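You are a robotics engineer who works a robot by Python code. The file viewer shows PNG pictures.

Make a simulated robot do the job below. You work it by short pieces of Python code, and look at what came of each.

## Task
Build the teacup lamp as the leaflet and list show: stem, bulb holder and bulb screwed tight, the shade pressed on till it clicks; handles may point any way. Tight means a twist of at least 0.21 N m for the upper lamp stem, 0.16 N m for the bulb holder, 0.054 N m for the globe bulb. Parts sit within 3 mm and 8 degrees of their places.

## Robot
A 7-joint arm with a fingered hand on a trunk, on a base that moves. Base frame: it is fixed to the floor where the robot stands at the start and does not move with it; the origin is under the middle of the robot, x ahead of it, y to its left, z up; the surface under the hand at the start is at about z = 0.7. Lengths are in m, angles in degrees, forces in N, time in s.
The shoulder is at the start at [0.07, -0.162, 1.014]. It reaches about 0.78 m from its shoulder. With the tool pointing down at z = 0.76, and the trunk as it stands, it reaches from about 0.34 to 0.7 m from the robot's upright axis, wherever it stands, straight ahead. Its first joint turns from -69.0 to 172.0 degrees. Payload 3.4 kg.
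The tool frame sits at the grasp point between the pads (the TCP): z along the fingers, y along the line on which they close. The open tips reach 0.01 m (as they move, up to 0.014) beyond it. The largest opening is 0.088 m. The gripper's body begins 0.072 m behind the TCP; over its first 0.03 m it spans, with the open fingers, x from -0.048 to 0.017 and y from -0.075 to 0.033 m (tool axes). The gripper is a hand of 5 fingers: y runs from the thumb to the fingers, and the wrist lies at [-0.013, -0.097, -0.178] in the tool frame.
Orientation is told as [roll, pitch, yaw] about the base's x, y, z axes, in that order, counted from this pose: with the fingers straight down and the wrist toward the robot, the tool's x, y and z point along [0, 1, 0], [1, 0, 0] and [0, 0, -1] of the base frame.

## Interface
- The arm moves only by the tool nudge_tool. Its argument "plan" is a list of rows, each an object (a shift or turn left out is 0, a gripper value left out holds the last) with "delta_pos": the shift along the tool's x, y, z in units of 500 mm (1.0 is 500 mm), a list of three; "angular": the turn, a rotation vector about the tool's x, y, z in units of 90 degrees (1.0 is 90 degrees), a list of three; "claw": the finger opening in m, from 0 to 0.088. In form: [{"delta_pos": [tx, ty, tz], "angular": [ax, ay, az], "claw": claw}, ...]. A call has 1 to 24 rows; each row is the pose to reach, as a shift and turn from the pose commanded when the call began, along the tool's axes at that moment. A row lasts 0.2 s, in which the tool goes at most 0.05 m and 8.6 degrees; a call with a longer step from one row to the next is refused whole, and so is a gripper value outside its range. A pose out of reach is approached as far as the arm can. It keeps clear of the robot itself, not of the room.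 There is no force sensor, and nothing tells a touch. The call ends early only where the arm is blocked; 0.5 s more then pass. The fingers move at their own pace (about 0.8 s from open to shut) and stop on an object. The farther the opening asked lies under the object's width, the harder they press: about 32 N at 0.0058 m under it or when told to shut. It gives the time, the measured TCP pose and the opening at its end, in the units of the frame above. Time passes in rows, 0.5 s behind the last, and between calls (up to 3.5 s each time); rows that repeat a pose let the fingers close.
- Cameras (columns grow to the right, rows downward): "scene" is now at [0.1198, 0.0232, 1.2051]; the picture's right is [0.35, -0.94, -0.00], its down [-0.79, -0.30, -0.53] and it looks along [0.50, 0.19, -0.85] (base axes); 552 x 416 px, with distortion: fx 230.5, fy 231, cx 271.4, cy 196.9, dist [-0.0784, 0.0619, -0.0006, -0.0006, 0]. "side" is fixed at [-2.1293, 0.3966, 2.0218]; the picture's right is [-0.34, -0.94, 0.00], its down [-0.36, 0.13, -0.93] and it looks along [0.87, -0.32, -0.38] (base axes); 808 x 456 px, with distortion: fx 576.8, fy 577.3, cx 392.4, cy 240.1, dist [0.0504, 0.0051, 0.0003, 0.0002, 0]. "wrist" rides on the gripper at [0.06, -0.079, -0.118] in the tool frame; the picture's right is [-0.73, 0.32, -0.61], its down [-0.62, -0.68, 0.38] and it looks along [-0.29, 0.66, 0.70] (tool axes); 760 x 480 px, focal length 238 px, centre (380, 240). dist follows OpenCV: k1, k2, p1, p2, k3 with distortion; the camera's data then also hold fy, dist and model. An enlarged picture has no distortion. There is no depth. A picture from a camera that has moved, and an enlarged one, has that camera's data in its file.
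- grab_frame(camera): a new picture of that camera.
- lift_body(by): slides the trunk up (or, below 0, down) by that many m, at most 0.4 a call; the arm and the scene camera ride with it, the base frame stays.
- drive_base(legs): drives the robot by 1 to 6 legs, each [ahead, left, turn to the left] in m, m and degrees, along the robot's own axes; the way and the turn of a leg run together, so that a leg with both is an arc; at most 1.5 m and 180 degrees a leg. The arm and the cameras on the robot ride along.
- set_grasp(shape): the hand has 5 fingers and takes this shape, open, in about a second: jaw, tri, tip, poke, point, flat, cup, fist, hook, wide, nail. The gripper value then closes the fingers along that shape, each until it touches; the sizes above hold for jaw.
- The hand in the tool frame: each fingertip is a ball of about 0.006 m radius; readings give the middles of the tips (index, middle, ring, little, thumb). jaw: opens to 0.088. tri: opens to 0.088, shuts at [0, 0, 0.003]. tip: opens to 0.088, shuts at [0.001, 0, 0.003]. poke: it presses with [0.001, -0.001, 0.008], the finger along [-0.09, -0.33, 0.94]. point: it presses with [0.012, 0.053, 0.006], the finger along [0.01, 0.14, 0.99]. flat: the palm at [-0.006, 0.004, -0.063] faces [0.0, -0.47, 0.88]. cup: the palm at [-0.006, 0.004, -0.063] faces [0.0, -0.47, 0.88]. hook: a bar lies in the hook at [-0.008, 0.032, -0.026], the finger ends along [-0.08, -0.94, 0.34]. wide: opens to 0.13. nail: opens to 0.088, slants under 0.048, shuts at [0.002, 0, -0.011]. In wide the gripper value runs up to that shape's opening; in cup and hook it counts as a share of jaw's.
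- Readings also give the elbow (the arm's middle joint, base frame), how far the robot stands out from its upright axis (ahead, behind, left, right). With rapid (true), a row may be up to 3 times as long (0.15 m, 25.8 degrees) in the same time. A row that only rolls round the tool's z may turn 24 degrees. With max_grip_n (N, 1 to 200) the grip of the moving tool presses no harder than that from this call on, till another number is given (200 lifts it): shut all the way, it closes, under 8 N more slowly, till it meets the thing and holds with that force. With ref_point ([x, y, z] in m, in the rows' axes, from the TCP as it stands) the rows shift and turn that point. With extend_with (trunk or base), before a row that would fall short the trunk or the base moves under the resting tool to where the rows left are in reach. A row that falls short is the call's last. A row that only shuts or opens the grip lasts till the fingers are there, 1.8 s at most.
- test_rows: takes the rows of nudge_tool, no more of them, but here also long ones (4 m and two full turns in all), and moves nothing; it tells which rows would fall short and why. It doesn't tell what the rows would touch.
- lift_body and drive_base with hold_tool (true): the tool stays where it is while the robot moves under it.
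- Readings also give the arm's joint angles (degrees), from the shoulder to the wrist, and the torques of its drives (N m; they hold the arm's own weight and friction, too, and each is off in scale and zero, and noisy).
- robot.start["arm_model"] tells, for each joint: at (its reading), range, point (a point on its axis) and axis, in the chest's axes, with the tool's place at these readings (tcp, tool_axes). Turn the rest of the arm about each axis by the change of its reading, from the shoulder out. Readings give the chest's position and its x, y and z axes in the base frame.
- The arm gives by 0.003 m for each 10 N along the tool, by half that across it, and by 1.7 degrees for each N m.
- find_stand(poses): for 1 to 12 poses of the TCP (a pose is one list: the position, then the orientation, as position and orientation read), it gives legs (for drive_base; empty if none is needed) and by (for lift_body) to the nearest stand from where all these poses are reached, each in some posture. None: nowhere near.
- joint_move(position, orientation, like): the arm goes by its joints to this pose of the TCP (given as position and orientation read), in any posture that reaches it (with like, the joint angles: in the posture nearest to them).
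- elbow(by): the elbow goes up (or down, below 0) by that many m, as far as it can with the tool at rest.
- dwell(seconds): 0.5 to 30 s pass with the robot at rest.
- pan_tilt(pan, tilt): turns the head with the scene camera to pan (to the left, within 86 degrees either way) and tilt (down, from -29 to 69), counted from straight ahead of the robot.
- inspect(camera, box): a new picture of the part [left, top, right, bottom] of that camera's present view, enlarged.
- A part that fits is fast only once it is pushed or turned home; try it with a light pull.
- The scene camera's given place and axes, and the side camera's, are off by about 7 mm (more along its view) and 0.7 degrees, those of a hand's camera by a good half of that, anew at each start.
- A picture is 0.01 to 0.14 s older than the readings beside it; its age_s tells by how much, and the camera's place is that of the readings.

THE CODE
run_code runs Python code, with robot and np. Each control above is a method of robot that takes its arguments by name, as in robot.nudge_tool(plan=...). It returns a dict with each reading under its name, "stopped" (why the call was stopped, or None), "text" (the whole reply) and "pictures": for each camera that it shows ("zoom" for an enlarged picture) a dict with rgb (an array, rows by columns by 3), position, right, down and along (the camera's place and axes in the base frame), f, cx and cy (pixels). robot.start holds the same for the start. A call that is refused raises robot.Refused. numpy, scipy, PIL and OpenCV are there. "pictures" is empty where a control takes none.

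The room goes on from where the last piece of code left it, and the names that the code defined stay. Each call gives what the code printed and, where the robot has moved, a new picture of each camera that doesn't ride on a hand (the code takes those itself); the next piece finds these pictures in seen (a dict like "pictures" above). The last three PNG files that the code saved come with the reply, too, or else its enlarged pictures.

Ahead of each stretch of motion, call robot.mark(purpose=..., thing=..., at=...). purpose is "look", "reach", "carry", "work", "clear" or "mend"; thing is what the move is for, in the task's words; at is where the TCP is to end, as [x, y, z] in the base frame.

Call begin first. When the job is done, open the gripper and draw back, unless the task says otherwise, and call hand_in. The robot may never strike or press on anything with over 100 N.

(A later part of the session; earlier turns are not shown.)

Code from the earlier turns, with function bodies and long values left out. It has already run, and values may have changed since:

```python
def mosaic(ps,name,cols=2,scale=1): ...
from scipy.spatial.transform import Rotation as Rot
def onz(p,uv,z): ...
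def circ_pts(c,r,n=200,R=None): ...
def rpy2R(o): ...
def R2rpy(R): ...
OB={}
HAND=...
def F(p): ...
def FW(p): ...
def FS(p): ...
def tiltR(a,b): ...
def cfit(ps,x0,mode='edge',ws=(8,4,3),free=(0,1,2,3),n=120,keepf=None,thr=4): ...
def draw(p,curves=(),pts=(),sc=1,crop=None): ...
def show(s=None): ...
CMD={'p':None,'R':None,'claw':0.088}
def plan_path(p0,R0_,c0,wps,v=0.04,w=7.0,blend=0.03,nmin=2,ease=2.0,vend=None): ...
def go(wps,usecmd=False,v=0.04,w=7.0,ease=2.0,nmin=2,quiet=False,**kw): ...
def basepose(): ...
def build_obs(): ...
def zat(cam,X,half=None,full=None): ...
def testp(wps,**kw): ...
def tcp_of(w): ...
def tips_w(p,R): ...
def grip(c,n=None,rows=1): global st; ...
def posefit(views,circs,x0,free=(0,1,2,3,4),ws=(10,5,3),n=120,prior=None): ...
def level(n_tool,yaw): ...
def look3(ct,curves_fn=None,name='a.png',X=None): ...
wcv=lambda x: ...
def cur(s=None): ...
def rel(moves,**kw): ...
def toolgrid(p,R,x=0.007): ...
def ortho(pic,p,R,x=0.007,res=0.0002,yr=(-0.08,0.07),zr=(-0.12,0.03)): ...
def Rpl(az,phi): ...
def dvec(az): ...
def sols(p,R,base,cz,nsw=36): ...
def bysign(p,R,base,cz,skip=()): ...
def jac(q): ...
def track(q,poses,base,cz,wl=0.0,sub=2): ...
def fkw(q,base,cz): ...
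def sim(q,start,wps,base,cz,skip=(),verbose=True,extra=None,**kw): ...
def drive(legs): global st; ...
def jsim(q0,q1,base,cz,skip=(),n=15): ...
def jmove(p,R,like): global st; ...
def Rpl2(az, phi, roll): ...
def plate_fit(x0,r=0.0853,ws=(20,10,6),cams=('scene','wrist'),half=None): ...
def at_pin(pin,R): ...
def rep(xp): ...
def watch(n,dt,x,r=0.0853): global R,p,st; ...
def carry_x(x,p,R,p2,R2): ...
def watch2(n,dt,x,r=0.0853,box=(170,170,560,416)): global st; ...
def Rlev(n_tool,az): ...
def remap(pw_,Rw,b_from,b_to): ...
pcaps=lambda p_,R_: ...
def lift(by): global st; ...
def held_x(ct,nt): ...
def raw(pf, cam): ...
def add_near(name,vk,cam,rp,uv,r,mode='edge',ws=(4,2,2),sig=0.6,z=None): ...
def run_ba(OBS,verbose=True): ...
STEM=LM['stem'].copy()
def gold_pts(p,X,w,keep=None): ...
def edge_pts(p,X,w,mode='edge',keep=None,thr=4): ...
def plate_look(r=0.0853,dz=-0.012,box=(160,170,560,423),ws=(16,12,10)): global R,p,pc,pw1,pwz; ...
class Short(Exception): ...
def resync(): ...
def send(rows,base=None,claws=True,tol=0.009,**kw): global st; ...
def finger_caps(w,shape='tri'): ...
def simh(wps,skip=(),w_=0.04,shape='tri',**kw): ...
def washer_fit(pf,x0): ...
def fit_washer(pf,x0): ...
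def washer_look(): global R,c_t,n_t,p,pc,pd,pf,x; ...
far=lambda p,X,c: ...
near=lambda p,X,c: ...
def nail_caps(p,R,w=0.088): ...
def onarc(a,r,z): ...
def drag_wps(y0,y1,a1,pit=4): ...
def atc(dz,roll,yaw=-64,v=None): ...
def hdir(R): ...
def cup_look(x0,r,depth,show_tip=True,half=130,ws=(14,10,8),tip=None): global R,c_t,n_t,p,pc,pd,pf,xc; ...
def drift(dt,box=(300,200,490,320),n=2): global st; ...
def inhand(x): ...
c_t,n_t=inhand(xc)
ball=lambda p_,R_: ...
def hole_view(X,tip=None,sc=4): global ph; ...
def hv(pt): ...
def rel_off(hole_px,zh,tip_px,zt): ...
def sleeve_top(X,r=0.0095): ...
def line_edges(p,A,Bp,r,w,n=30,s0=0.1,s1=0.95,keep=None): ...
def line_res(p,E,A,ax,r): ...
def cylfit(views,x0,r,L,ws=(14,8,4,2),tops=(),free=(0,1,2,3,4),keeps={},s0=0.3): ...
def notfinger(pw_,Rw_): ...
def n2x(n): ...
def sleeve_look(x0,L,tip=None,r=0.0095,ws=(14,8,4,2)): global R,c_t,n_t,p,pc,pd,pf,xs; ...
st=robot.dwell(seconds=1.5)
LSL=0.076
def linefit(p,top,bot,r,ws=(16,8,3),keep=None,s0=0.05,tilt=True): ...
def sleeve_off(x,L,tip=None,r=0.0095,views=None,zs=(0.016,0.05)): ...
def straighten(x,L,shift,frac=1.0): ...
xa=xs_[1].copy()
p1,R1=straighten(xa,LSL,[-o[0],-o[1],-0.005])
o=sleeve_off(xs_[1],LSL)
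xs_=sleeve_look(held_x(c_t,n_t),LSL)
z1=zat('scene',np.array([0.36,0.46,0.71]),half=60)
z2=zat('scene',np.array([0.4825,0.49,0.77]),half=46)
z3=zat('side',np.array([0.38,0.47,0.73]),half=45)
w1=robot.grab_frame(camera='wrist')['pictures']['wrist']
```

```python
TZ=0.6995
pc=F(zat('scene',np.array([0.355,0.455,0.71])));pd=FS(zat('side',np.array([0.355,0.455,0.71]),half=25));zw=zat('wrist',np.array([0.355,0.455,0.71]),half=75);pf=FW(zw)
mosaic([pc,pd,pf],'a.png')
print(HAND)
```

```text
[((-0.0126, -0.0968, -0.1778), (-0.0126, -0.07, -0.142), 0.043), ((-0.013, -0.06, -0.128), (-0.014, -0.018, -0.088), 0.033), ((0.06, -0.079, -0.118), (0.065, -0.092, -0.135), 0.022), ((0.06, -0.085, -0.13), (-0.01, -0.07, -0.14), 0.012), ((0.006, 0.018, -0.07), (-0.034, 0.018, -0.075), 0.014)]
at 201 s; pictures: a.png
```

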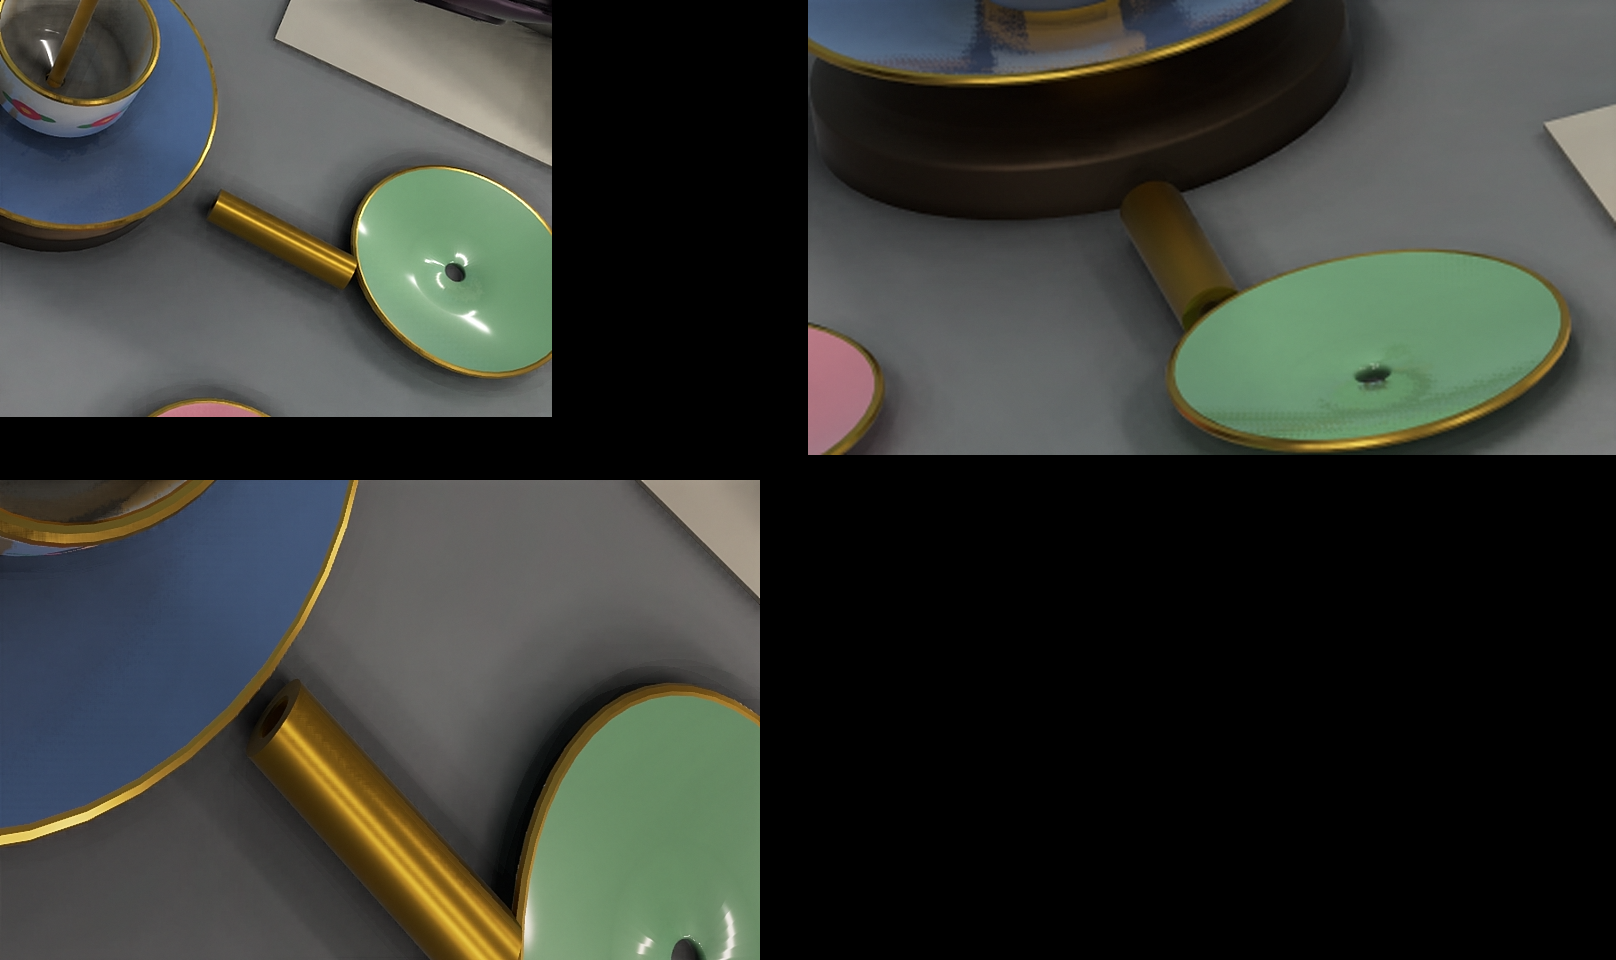

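```python
zc=TZ+0.0095
A=onz(pc,(215,201),zc);Bq=onz(pc,(351,276),zc);print('scene',A,Bq,np.linalg.norm(A-Bq))
A2=onz(pf,(274,717-480),zc);print('wrist',A2)
B2=onz(pd,(1210-808,312),zc);print('side',B2)
for nm,p_ in(('scene',pc),('wrist',pf),('side',pd)):
    a,l,e=linefit(p_,A,Bq,0.0095,ws=(14,6,3),s0=0.1);print(nm,a*1e3,l,e)
xg=cfit([pc,pf,pd],[0.2652,0.4164,0.7135,0.056],'gold2',(16,10,6),free=(0,1,2));print('green',xg,cfit.err)
pcl=F(zat('scene',np.array([0.4825,0.49,0.77])));pdl=FS(zat('side',np.array([0.4825,0.49,0.80]),half=40))
print('bowl',posefit([pcl,pdl],[(None,0,0.039,'gold2',None)],[0.4825,0.4909,0.8024,0,0],ws=(10,6)),posefit.err)
print('plate',posefit([pcl,pdl],[(None,0,0.0845,'gold2',None)],[0.4825,0.4909,0.751,0,0],ws=(10,6)),posefit.err)
for p_ in(pcl,pdl):print(linefit(p_,STEM-[0,0,0.015],STEM-[0,0,0.08],0.004,ws=(6,3,2)))
```

```text
scene [0.3812 0.4713 0.709 ] [0.3059 0.4581 0.709 ] 0.07638654545490595
wrist [0.3803 0.4714 0.709 ]
side [0.3094 0.4594 0.709 ]
scene [-7.7837 -9.1436] [ 0.1529 -0.8739  0.4615] (0.9, 52)
wrist [-0.5311  2.1859] [ 0.1673 -0.9561  0.2404] (0.42, 54)
side [-2.4748 -0.1232] [ 0.1664 -0.9505  0.2624] (0.39, 60)
green [0.2659 0.416  0.7135 0.056  0.     0.    ] (0.18467092739557928, 150)
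bowl [ 0.482   0.4904  0.8029 -0.0146 -0.0145] (0.32, 143)
plate [ 0.483   0.491   0.7505 -0.0177 -0.0103] (0.52, 149)
(array([-0.0001, -0.0004]), array([-0.9632, -0.2688,  0.    ]), (0.4, 60))
(array([0., 0.]), array([ 0.0369, -0.9993,  0.    ]), (0.31, 60))
at 201 s; pictures: 801_zoom.png, 803_zoom.png
```

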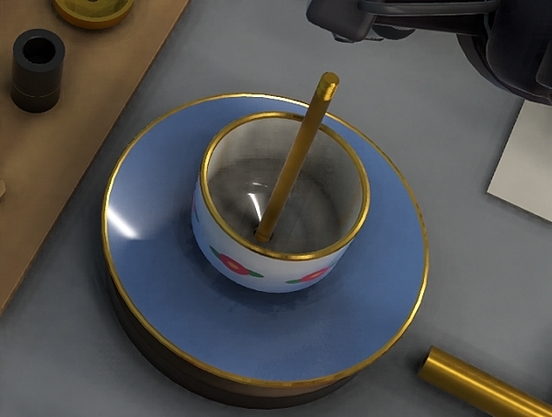

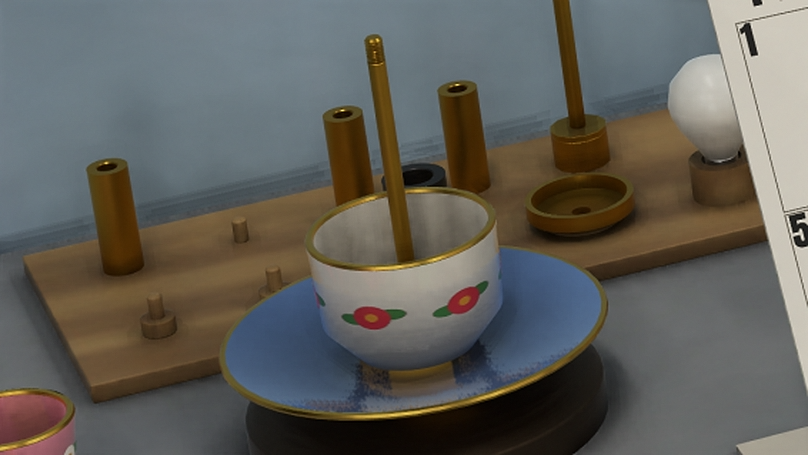

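```python
SA=np.array([0.3805,0.4714,0.709]);SB=np.array([0.306,0.4575,0.709]);sd=(SA-SB)/np.linalg.norm(SA-SB);hs=np.degrees(np.arctan2(sd[1],sd[0]));print(hs)
OB['gsaucer']=circ_pts(np.array([0.2659,0.416,0.7145]),0.0575,60)
OB['psaucer']=circ_pts(np.array([0.2897,0.6077,0.7145]),0.0575,60)
print({k:(len(v),v.min(0).round(3),v.max(0).round(3)) for k,v in OB.items() if k in('lamp','bowl','plate','leafback')})
Rg=rpy2R([-12,0,hs-90]);print(Rg)
gc=SA-sd*0.023
pg=gc-Rg@[0,0,0.0022]
print(pg,[(pg+Rg@np.array(t))[2]-TZ for t in([0.007,0.015,0.0035],[-0.007,0.015,0.0035],[0,-0.015,0.003])])
p0=CMD['p']
w=[(p0+[-0.07,-0.012,0.0],None),(pg+[-0.005,0,0.12],Rg),(pg+[0,0,0.03],Rg),(pg,Rg)]
r=simh(w,w_=0.036)
for yaw in(-70,-80,-90,-100,-110):
    Rv=rpy2R([78,0,yaw]);pv=STEM+[0,0,0.06]
    print(yaw);r2=sim(r['q'],r['end'],[(pg+[0,0,0.03],Rg),(pg+[-0.02,0.01,0.20],rpy2R([50,0,(yaw+hs-90)/2])),(pv+[-0.05,0,0.015],Rv),(pv,Rv)],*basepose(),extra=finger_caps(0.017))
    r3=sim(r2['q'],r2['end'],[(pv-[0,0,0.06],Rv),(pv-[0,0,0.135],rpy2R([30,0,-62])),(pv-[0,0,0.16],rpy2R([30,0,-62]))],*basepose(),extra=finger_caps(0.017),skip=('stem','lamp'))
```

```text
10.568568836370142
{'leafback': (312, array([0.238, 0.004, 0.705]), array([0.442, 0.254, 0.86 ])), 'bowl': (126, array([0.441, 0.449, 0.745]), array([0.525, 0.533, 0.805])), 'lamp': (246, array([0.401, 0.409, 0.7  ]), array([0.565, 0.573, 0.904])), 'plate': (90, array([0.397, 0.405, 0.751]), array([0.569, 0.577, 0.751]))}
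[[ 0.9616  0.1834 -0.2044]
 [ 0.1794 -0.983  -0.0381]
 [-0.2079  0.     -0.9781]]
[0.3583 0.4673 0.7112] [np.float64(0.00677302628332177), np.float64(0.009683789954770372), np.float64(0.008717481919412906)]
q [  53   33 -106   91   13  -72   99] margin 0 err 0.000 |q6|min 58 dq 8 ez 1.04 arm 0.081 bowl hand 0.018 plate rows 12
-70
q [ 34  51 -63 108   4  -2 132] margin 7 err 0.000 |q6|min 0 dq 8 ez 1.04 arm 0.088 bowl hand 0.022 plate rows 17
q [  65   38 -110   98    9  -29  116] margin 37 err 0.000 |q6|min 0 dq 8 ez 1.01 arm 0.125 bowl hand 0.003 bowl rows 12
-80
q [ 28  49 -59 115 -21 -17 154] margin 7 err 0.000 |q6|min 13 dq 9 ez 1.02 arm 0.088 bowl hand 0.022 plate rows 17
q [  69   37 -117   98    4  -28  126] margin 18 err 0.000 |q6|min 9 dq 11 ez 0.99 arm 0.125 bowl hand 0.003 bowl rows 12
-90
q [ 30  49 -67 119 -32 -34 165] margin 5 err 0.000 |q6|min 25 dq 10 ez 1.02 arm 0.087 bowl hand 0.022 plate rows 18
q [  71   36 -119   98    2  -28  129] margin 3 err 0.000 |q6|min 26 dq 8 ez 0.99 arm 0.125 bowl hand 0.003 bowl rows 13
-100
q [ 33  46 -73 122 -36 -52 168] margin 3 err 0.000 |q6|min 34 dq 9 ez 1.02 arm 0.087 bowl hand 0.022 plate rows 18
q [  73   36 -122   98    0  -28  133] margin 1 err 0.000 |q6|min 28 dq 8 ez 0.99 arm 0.125 bowl hand 0.003 bowl rows 13
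-110
q [ 33  41 -77 124 -38 -68 168] margin 3 err 0.000 |q6|min 42 dq 9 ez 1.00 arm 0.087 bowl hand 0.022 plate rows 18
q [  73   35 -122   98    0  -28  134] margin 1 err 0.000 |q6|min 28 dq 7 ez 0.98 arm 0.125 bowl hand 0.003 bowl rows 14
at 201 s; pictures: none, as the robot has not moved
```

```python
print([j['range'] for j in robot.start['arm_model']['joints']] if 'joints' in robot.start['arm_model'] else robot.start['arm_model'])
b,cz=basepose();rows=plan_path(CMD['p'],CMD['R'],0,w);o=track(st['joint angles'],[(x[0],x[1]) for x in rows],b,cz)
for x in o: print(x[0].round(),round(x[3]))
```

```text
{'at': [73.36, 61.55, -50.74, 92.31, 66.63, -80.93, 24.12], 'range': [[-66.0, 170.0], [-23.0, 147.0], [-147.0, 147.0], [2.0, 144.0], [-164.0, 164.0], [-81.0, 81.0], [-172.0, 172.0]], 'point': [[0.0693, -0.0929, 0.0003], [0.0693, -0.1595, 0.0004], [0.1116, -0.241, -0.012], [0.2341, -0.4206, -0.0293], [0.316, -0.4115, 0.0021], [0.4606, -0.3396, 0.076], [0.4937, -0.3398, 0.0321]], 'axis': [[0.0, -1.0, 0.0022], [-0.2857, -0.0021, -0.9583], [0.4565, -0.8796, -0.1342], [-0.3121, -0.2995, 0.9016], [0.8141, 0.4048, 0.4163], [0.3257, -0.9119, 0.2499], [0.603, -0.0032, -0.7977]], 'slides': [False, False, False, False, False, False, False], 'tcp': [0.5577, -0.3277, -0.1017], 'tool_axes': [[0.0003, 1.0, -0.0038], [1.0, -0.0003, 0.0015], [0.0015, -0.0038, -1.0]]}
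[ 77.  43. -96. 122.  35. -61.  90.] 20
[ 77.  49. -96. 124.  35. -59.  88.] 20
[ 77.  53. -97. 126.  35. -58.  87.] 18
[ 75.  53. -99. 126.  32. -63.  88.] 18
[  74.   50. -101.  124.   29.  -70.   91.] 11
[  72.   47. -103.  122.   27.  -76.   93.] 5
[  70.   44. -105.  118.   25.  -81.   95.] 0
[  73.   39. -113.  113.   25.  -81.  101.] 0
[  65.   38. -110.  107.   21.  -80.  100.] 1
[  57.   36. -106.  100.   16.  -77.   98.] 4
[  54.   33. -106.   94.   14.  -74.   99.] 7
[  53.   33. -106.   91.   13.  -72.   99.] 9
at 201 s; pictures: none, as the robot has not moved
```

```python
Rg=rpy2R([-10,0,hs-90]);pg=gc-Rg@[0,0,0.0022]
w=[(p0+[-0.07,-0.012,-0.005],rpy2R([16,0,-60])),(pg+[-0.005,0,0.12],rpy2R([8,0,-68])),(pg+[0,0,0.03],Rg),(pg,Rg)]
r=simh(w,w_=0.036)
b,cz=basepose()
for cz_ in(cz,1.12,1.05):
  for yaw in(-70,-80,-90,-100):
    print(round(cz_,2),yaw,bysign(STEM+[0,0,0.06],rpy2R([80,0,yaw]),b,cz_))
for yaw in(-78,-82,-86):
    Rv=rpy2R([80,0,yaw]);pv=STEM+[0,0,0.06]
    ww=[(pg+[0,0,0.025],Rg),(pg+[0.0,0.0,0.09],rpy2R([25,0,-80])),(pg+[0.01,0.0,0.20],rpy2R([65,0,-82])),(pv+[-0.04,0,0.012],Rv),(pv,Rv)]
    print(yaw);r2=sim(r['q'],r['end'],ww,*basepose(),extra=finger_caps(0.017))
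    r3=sim(r2['q'],r2['end'],[(pv-[0,0,0.05],Rv),(pv-[0,0,0.10],rpy2R([55,0,-82])),(pv-[0,0,0.14],rpy2R([28,0,-70])),(pv-[0,0,0.16],rpy2R([28,0,-70]))],*basepose(),extra=finger_caps(0.017),skip=('stem','lamp'))
```

```text
q [  53   34 -105   92   12  -71  100] margin 9 err 0.000 |q6|min 53 dq 7 ez 1.04 arm 0.085 bowl hand 0.020 plate rows 11
1.21 -70  | m37 [  66   52 -107  107  -82  -25 -127] ez1.11 c0.14 | m37 [  66   52 -107  107   98   25   53] ez1.11 c0.14
1.21 -80  | m30 [ 18  44 -46 114   3 -13 125] ez0.99 c0.16 | m30 [  63   52 -106  114  122   35   28] ez1.11 c0.16
1.21 -90  | m26 [  9  36 -37 118  -8 -24 126] ez0.96 c0.16 | m26 [  60   50 -106  118  133   49   16] ez1.09 c0.16
1.21 -100  | m22 [  8  33 -41 122 -27 -36 140] ez0.95 c0.16 | m22 [ 46  47 -91 122 139  58   2] ez1.05 c0.16
1.12 -70  | m25 [  81   57 -110  119  -57  -20 -143] ez1.08 c0.14 | m25 [  81   57 -110  119  123   20   37] ez1.08 c0.14
1.12 -80  | m18 [  91   53 -125  126  -43  -40 -152] ez1.11 c0.16 | m18 [  91   53 -125  126  137   40   28] ez1.11 c0.16
1.12 -90  | m13 [  4  -1  -1 131  34 -59  60] ez0.81 c0.10 | m13 [   4   -1   -1  131 -146   59 -120] ez0.81 c0.10
1.12 -100  | m 9 [  0  -4  -7 135  16 -56  69] ez0.81 c0.12 | m 9 [  72   49 -105  135  155   69    3] ez1.04 c0.16
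1.05 -70  | m19 [ 62  60 -72 125  26 -15 134] ez0.98 c0.14 | m19 [  95   60 -113  125  144   17   25] ez1.06 c0.14
1.05 -80  | m12 [ 106   55 -127  132  -29  -38 -157] ez1.09 c0.16 | m12 [ 106   55 -127  132  151   38   23] ez1.09 c0.16
1.05 -90  | m 7 [ 15  -1  -2 137  29 -74  70] ez0.76 c0.02 | m 7 [  15   -1   -2  137 -151   74 -110] ez0.76 c0.02
1.05 -100  | m 3 [ 13  -5  -7 141  12 -73  75] ez0.76 c0.04 | none
-78
q [ 26  48 -57 113 -22 -12 154] margin 9 err 0.000 |q6|min 8 dq 11 ez 1.02 arm 0.091 bowl hand 0.024 plate rows 17
q [  60   38 -103  102    9  -41  116] margin 18 err 0.000 |q6|min 7 dq 9 ez 1.00 arm 0.126 bowl hand 0.005 bowl rows 12
-82
q [ 23  47 -55 115 -23 -17 154] margin 9 err 0.000 |q6|min 10 dq 11 ez 1.01 arm 0.091 bowl hand 0.024 plate rows 17
q [  59   38 -102  102    9  -41  115] margin 18 err 0.000 |q6|min 12 dq 9 ez 0.99 arm 0.126 bowl hand 0.005 bowl rows 12
-86
q [ 21  46 -53 117 -25 -22 153] margin 9 err 0.000 |q6|min 11 dq 11 ez 1.00 arm 0.091 bowl hand 0.024 plate rows 17
q [  58   39 -100  102   10  -41  113] margin 18 err 0.000 |q6|min 17 dq 9 ez 0.98 arm 0.126 bowl hand 0.005 bowl rows 12
at 201 s; pictures: none, as the robot has not moved
```

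```python
robot.mark(purpose='mend',thing='long brass sleeve',at=[float(x) for x in pg])
w=[(p0+[-0.07,-0.012,-0.005],rpy2R([16,0,-60]),0.015),(pg+[-0.005,0,0.12],rpy2R([8,0,-68]),0.036),(pg+[0,0,0.025],Rg,0.036)]
go(w,usecmd=True,v=0.035)
zw=zat('wrist',gc,half=110);pf=FW(zw);pw_,Rw_=tcp_of(zw)
a,l,e=linefit(pf,SA,SB,0.0095,ws=(25,10,3),s0=0.05,keep=notfinger(pw_,Rw_));print(a*1e3,l,e,'cam pose - cmd',(pw_-CMD['p'])*1e3)
pd=FS(zat('side',gc+[0,0,0.02],half=30));pc=F(zat('scene',gc))
Rn=np.array([np.cross([0,0,1],sd),[0,0,1],sd]).T
cv=[circ_pts(SA,0.0095,40,Rn),circ_pts(SB,0.0095,40,Rn)]
mosaic([draw(pf,cv,pts=[gc]),draw(pd,cv,pts=tips_w(pw_,Rw_)),draw(pc,cv)],'a.png');print(st['fingertips'])
```

```text
t 204.0 pos [0.3579, 0.4682, 0.7366] rpy [-9.5, 0.0, -79.7] w 0.0356 q [55.1, 35.3, -104.8, 98.0, 13.8, -74.7, 99.4] elbow [0.1348, 0.5571, 1.0492] chest z 1.2085 stopped None
  rows 11 err mm [-0.8  1.1  0.3] deg [ 0.05 -0.46 -0.3 ]
[-2.0987 -1.8377] [ 0.1595 -0.855   0.4935] (0.7, 35) cam pose - cmd [-1.1402  1.3404  0.218 ]
[[0.0076, 0.0238, 0.0023], [-0.0058, 0.0248, 0.0031], [-0.021, -0.0056, -0.0461], [-0.03, -0.0071, -0.0519], [-0.0002, -0.024, 0.0023]]
at 204 s; pictures: scene, side, a.png
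```

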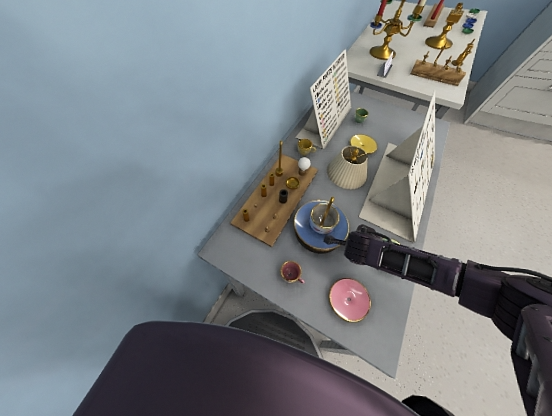

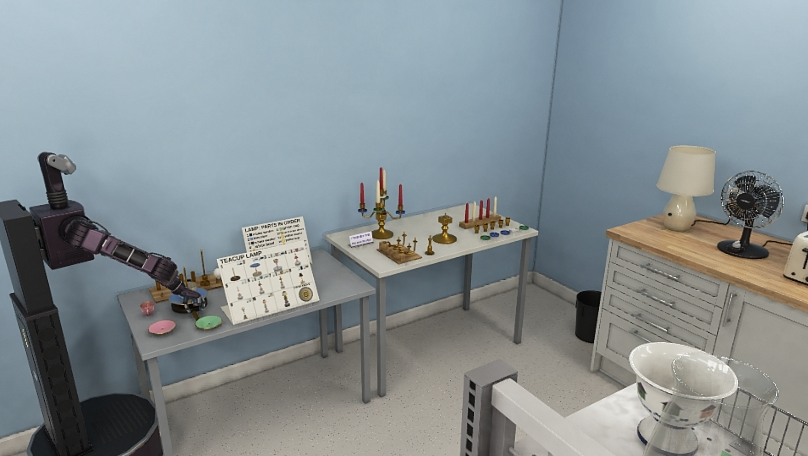

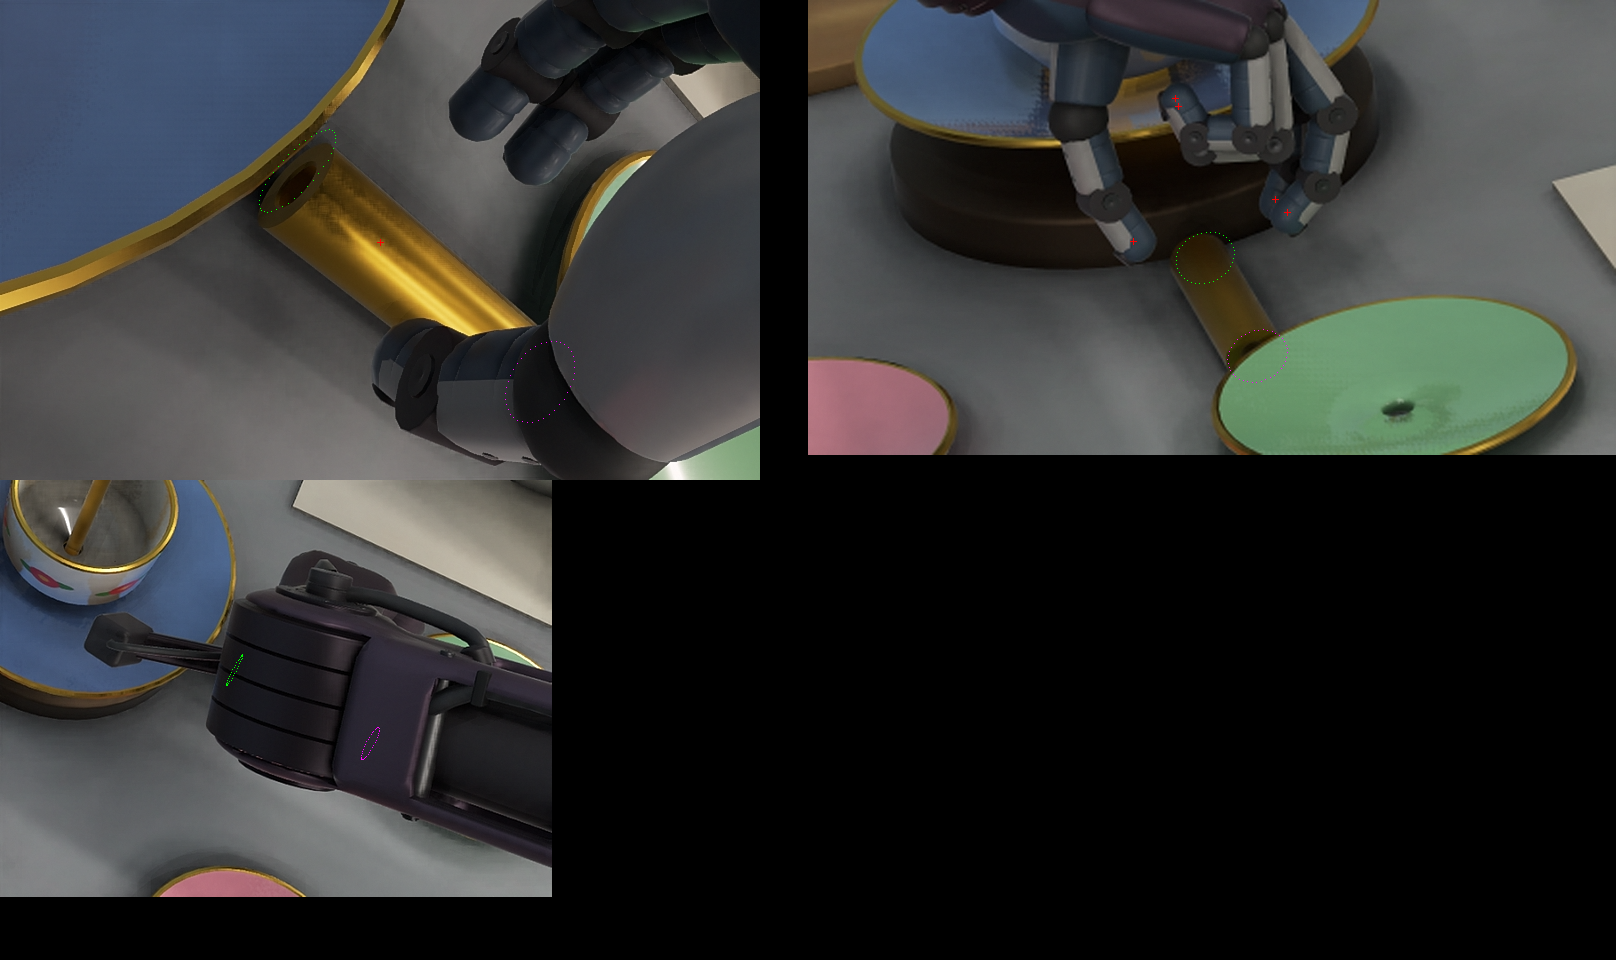

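```python
rel([[-0.0002,0.001,-0.0252]],v=0.012)
grip(0.012,14,rows=2)
def look3(X,hw=90,hs_=28,name='a.png',cv=(),pts=()):
    global pf,pd,pc,pw_,Rw_
    zw=zat('wrist',X,half=hw);pf=FW(zw);pw_,Rw_=tcp_of(zw);pd=FS(zat('side',X,half=hs_));pc=F(zat('scene',X))
    mosaic([draw(pf,cv,pts=pts),draw(pd,cv,pts=pts),draw(pc,cv,pts=pts)],name)
look3(gc,cv=cv)
```

```text
t 205.2 pos [0.3567, 0.4683, 0.7122] rpy [-9.5, -0.1, -79.5] w 0.0356 q [52.2, 33.6, -104.8, 92.8, 11.5, -71.5, 100.2] elbow [0.1421, 0.5661, 1.0357] chest z 1.2086 stopped None
  rows 5 err mm [-1.7  0.7  0.9] deg [-0.08 -0.51 -0.13]
grip w 0.0192 tips [[0.0068, 0.0147, 0.0036], [-0.0077, 0.0152, 0.0019], [-0.021, -0.0059, -0.0519], [-0.0301, -0.0066, -0.0569], [0.0007, -0.0114, 0.0011]] stopped None
at 207 s; pictures: scene, side, a.png
```

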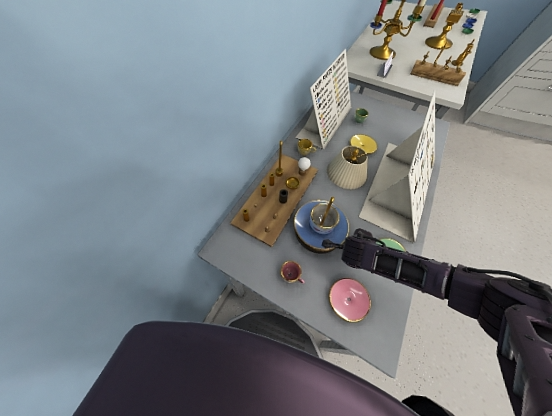

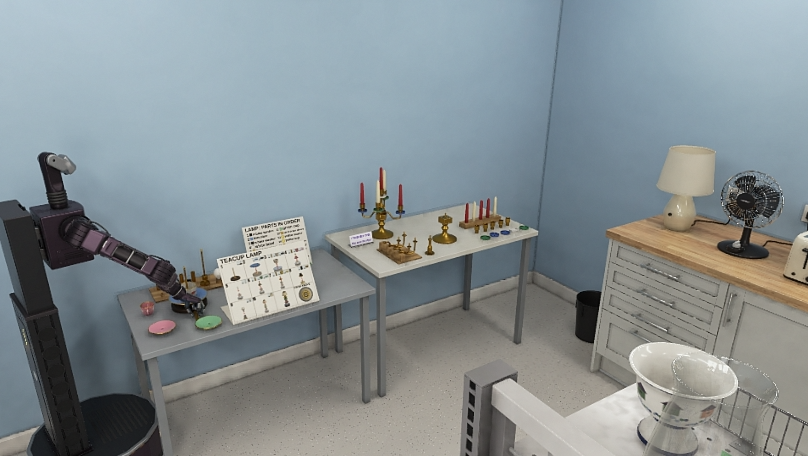

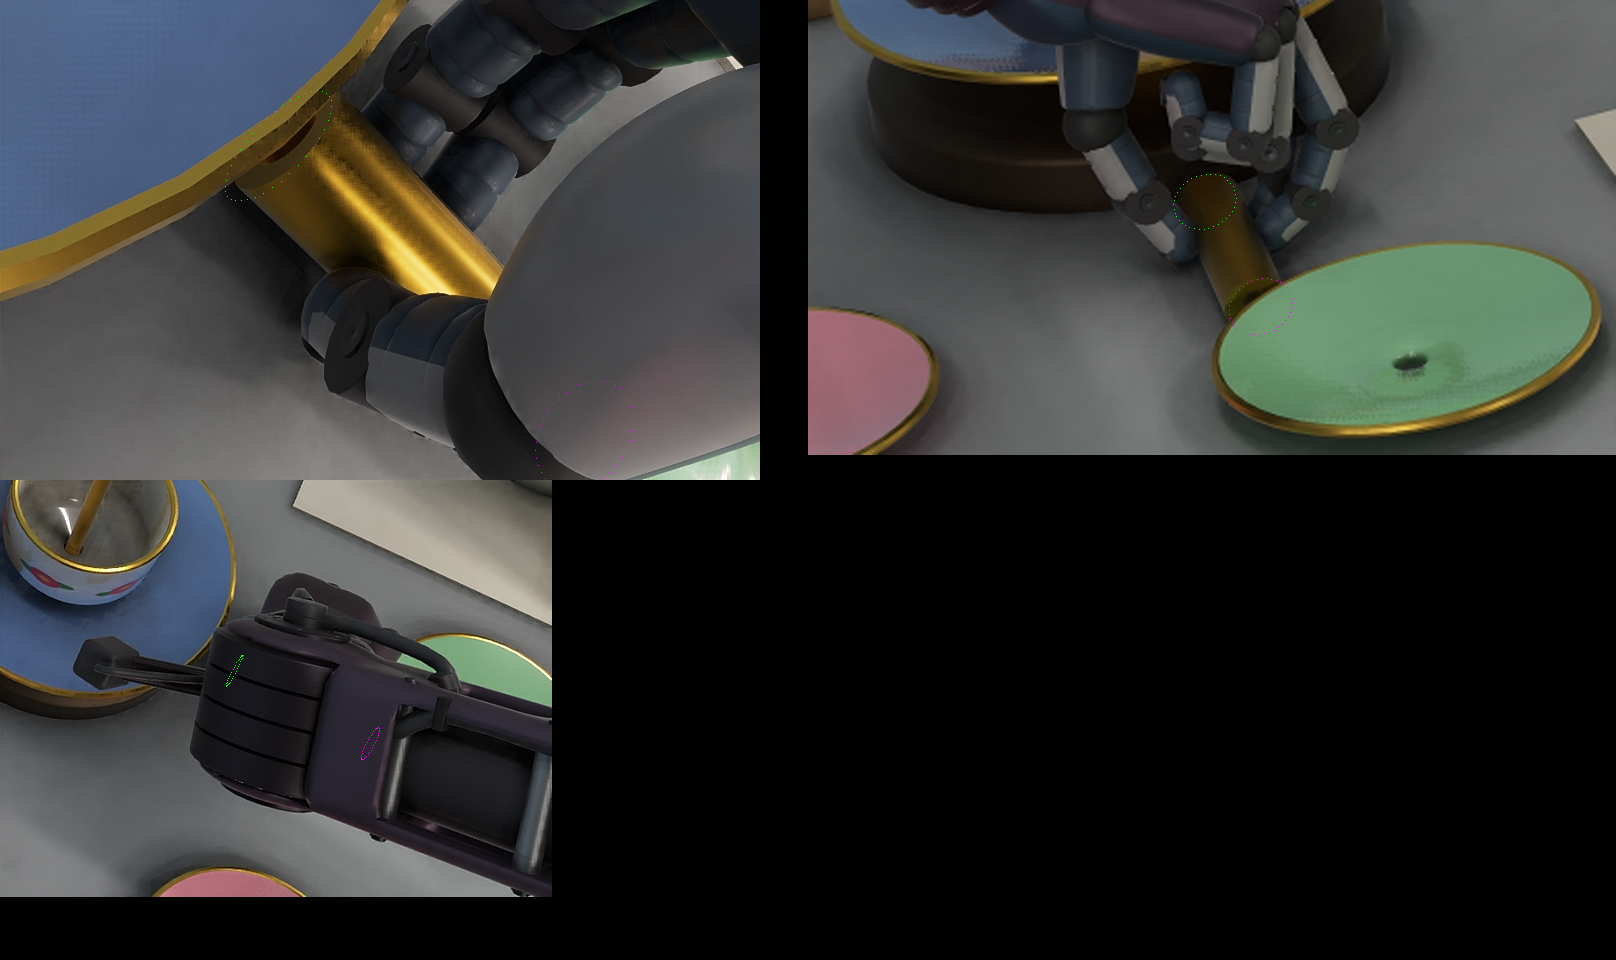

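```python
p,R=cur();c_t=R.T@(SA-p);n_t=R.T@sd;print(c_t,n_t)
rel([[0.002,0.0005,0.02]],v=0.008)
print(st['fingertips'],st['grip_width'])
def held_cv(L=LSL,r=0.0095):
    p,R=cur();c=p+R@c_t;n=R@n_t/np.linalg.norm(n_t);a=np.cross(n,[0.3,0.5,0.8]);a/=np.linalg.norm(a);Rn=np.array([a,np.cross(n,a),n]).T
    return [circ_pts(c,r,50,Rn),circ_pts(c-n*L,r,50,Rn)]
look3(gc+[0,0,0.02],cv=held_cv())
```

```text
[ 0.0228  0.0006 -0.0013] [ 0.9866 -0.0028 -0.1634]
t 208.0 pos [0.3599, 0.4687, 0.7298] rpy [-9.5, -0.1, -79.6] w 0.0185 q [54.7, 34.5, -105.4, 96.7, 13.4, -74.0, 100.0] elbow [0.1379, 0.5605, 1.0472] chest z 1.2082 stopped None
  rows 5 err mm [ 0.   0.7 -0.7] deg [ 0.04 -0.5  -0.18]
[[0.0068, 0.0147, 0.0036], [-0.0077, 0.0152, 0.0019], [-0.0209, -0.0038, -0.055], [-0.0313, -0.0044, -0.0596], [0.0007, -0.0114, 0.0011]] 0.0185
at 208 s; pictures: scene, side, a.png
```

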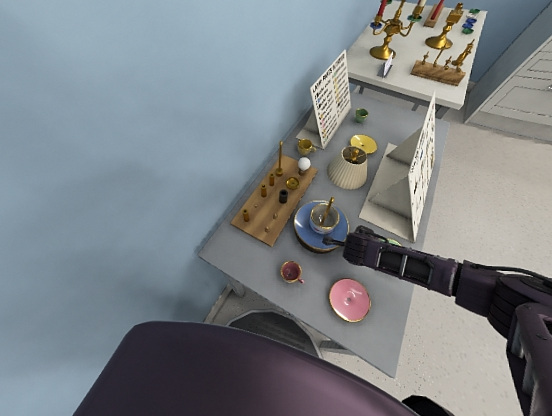

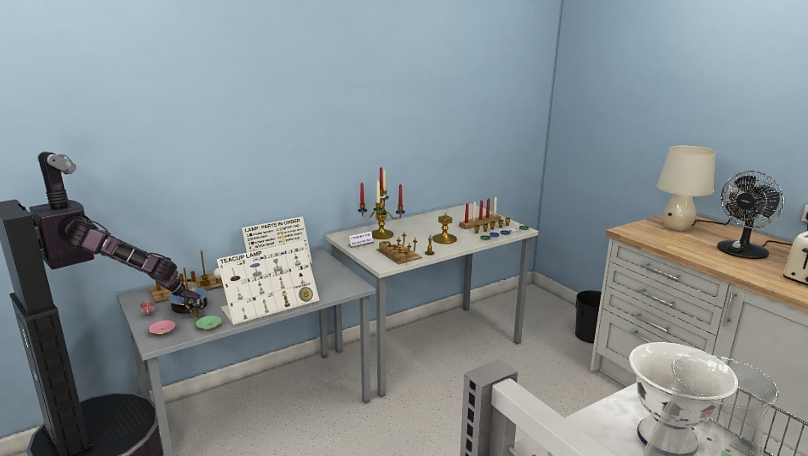

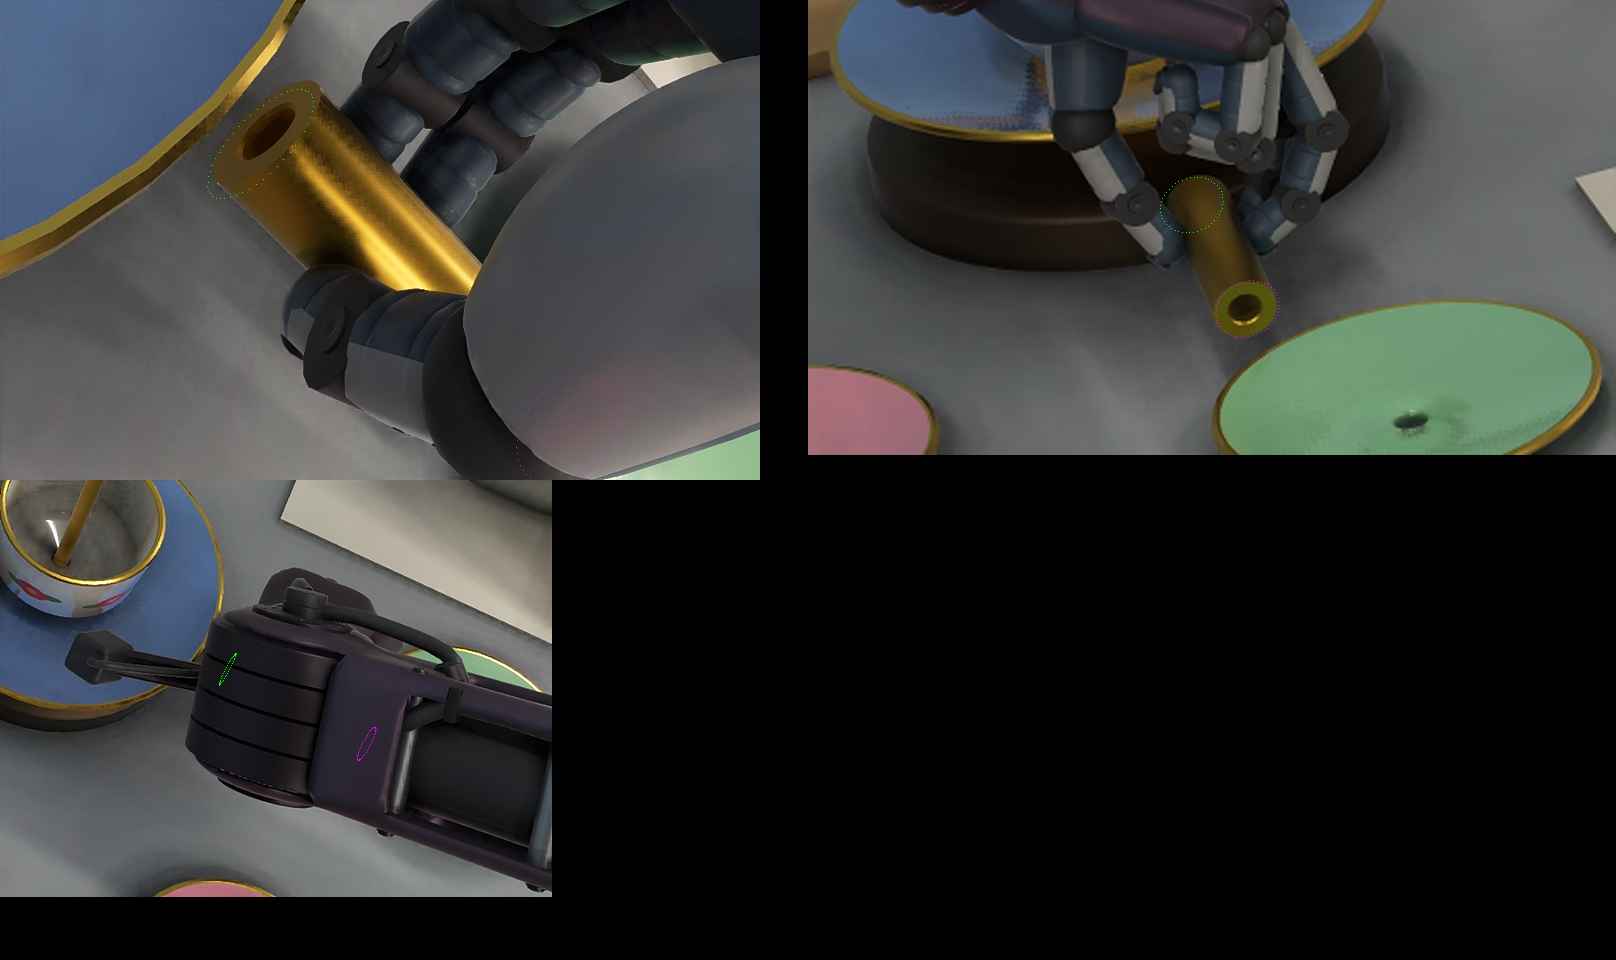

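```python
c_t=np.array([0.0228,0.0022,-0.0013]);n_t=np.array([0.9866,0.015,-0.1634]);n_t/=np.linalg.norm(n_t)
Rv=level(n_t,-86);print(R2rpy(Rv))
pv=STEM+[0,0,LSL+0.008]-Rv@c_t
p0=CMD['p']
ww=[(p0+[0.0,0.0,0.07],rpy2R([25,0,-80])),(p0+[0.012,0.0,0.18],rpy2R([65,0,-84])),(pv+[-0.045,0,0.010],Rv),(pv,Rv)]
slv=lambda p,R:finger_caps(0.017)(p,R)+[(p+R@c_t,p+R@(c_t-n_t*LSL),0.0095)]
r2=sim(st['joint angles'],(CMD['p'],CMD['R']),ww,*basepose(),extra=slv,skip=('stem',))
testp(ww)
rows=plan_path(CMD['p'],CMD['R'],0,ww)
for p,R,_ in rows: print((p+R@(c_t-n_t*LSL)-STEM).round(3),end=' ')
```

```text
[ 80.5961  -0.8593 -86.    ]
q [ 21  46 -54 117 -30 -22 159] margin 9 err 0.000 |q6|min 14 dq 10 ez 1.00 arm 0.097 lamp hand -0.004 lamp rows 17
every row is in reach
fingertips at the last pose, as now bent (base frame): [[0.486, 0.478, 0.967], [0.483, 0.477, 0.952], [0.423, 0.492, 0.949], [0.417, 0.491, 0.94], [0.481, 0.503, 0.961]]
[-0.175 -0.033 -0.169] [-0.174 -0.033 -0.164] [-0.173 -0.032 -0.157] [-0.171 -0.032 -0.149] [-0.168 -0.031 -0.142] [-0.165 -0.031 -0.133] [-0.16  -0.03  -0.122] [-0.154 -0.029 -0.108] [-0.147 -0.028 -0.094] [-0.14  -0.027 -0.079] [-0.133 -0.026 -0.064] [-0.123 -0.024 -0.047] [-0.101 -0.018 -0.026] [-0.07  -0.008 -0.002] [-0.036 -0.002  0.011] [-0.01 -0.    0.01] [ 0.    -0.     0.008]
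at 208 s; pictures: scene, side
```

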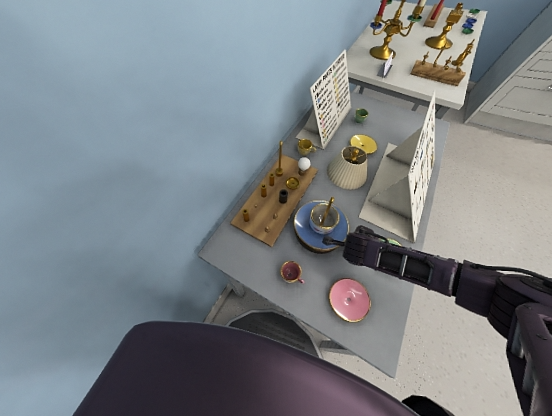

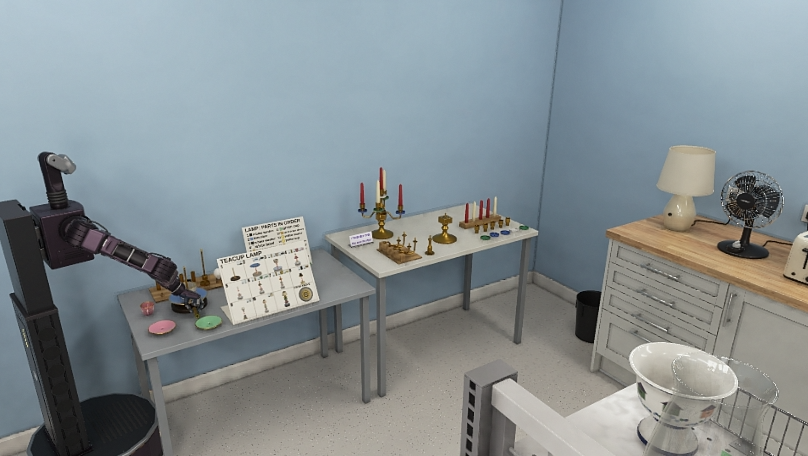

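```python
robot.mark(purpose='carry',thing='long brass sleeve',at=[float(x) for x in pv])
go(ww,usecmd=True,v=0.03,w=7)
xs_=sleeve_look(held_x(c_t,n_t),LSL);o=sleeve_off(xs_[1],LSL)
```

```text
t 211.9 pos [0.4783, 0.4905, 0.9606] rpy [80.8, -0.6, -86.0] w 0.0177 q [16.0, 43.1, -47.5, 117.0, -20.6, -20.5, 145.4] elbow [0.0503, 0.6658, 0.9827] chest z 1.2084 stopped None
  rows 18 err mm [-2.2 -1.9 -1. ] deg [ 0.25 -0.24 -0.04]
wrist top [0.4797 0.4899 0.9821] tilt [-1.7 -1.8] bottom-tip [-0.4 -3.3  6. ] (0.12, 87)
all top [0.4805 0.4894 0.9817] tilt [-2. -2.] bottom-tip [ 0.6 -4.1  5.6] (0.25, 135)
fixed top [0.482  0.4851 0.9745] tilt [-2.6 -2. ] bottom-tip [ 2.  -9.2 -1.6] (0.11, 50)
c_t [ 0.022   0.0014 -0.0009] n_t [ 0.9822 -0.0203 -0.1868] [[0.0067, 0.0139, 0.003], [-0.0075, 0.0152, 0.0027], [-0.0005, -0.0122, 0.0017]]
Traceback (most recent call last):
  File "code101", line 10, in linefit
    s=least_squares(f,a if tilt else a[:1],loss='cauchy',f_scale=0.7,x_scale=1e-3);a=s.x if tilt else np.r_[s.x,s.x]
  File "code101", line 9, in f
    t=top+l*y[0];b=bot+l*y[1];return line_res(p,E,t,(t-b)/np.linalg.norm(t-b),r)
                                     ~~~~~~~~^^^^^^^^^^^^^^^^^^^^^^^^^^^^^^^^^^^
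  File "code95", line 14, in line_res
    o,v=rays(p,E);m=np.cross(ax,v);m/=np.linalg.norm(m,axis=1)[:,None]
        ~~~~^^^^^
  File "code19", line 26, in rays
    K,d=Kd(p);n=cv2.undistortPoints(np.array(uvs,float).reshape(-1,1,2),K,d)[:,0]
                ~~~~~~~~~~~~~~~~~~~^^^^^^^^^^^^^^^^^^^^^^^^^^^^^^^^^^^^^^^^^
cv2.error: OpenCV(4.12.0) /io/opencv/modules/calib3d/src/undistort.dispatch.cpp:347: error: (-215:Assertion failed) CV_IS_MAT(_src) && CV_IS_MAT(_dst) && (_src->rows == 1 || _src->cols == 1) && (_dst->rows == 1 || _dst->cols == 1) && _src->cols + _src->rows - 1 == _dst->rows + _dst->cols - 1 && (CV_MAT_TYPE(_src->type) == CV_32FC2 || CV_MAT_TYPE(_src->type) == CV_64FC2) && (CV_MAT_TYPE(_dst->type) == CV_32FC2 || CV_MAT_TYPE(_dst->type) == CV_64FC2) in function 'cvUndistortPointsInternal'
at 212 s; pictures: scene, side, a.png
```

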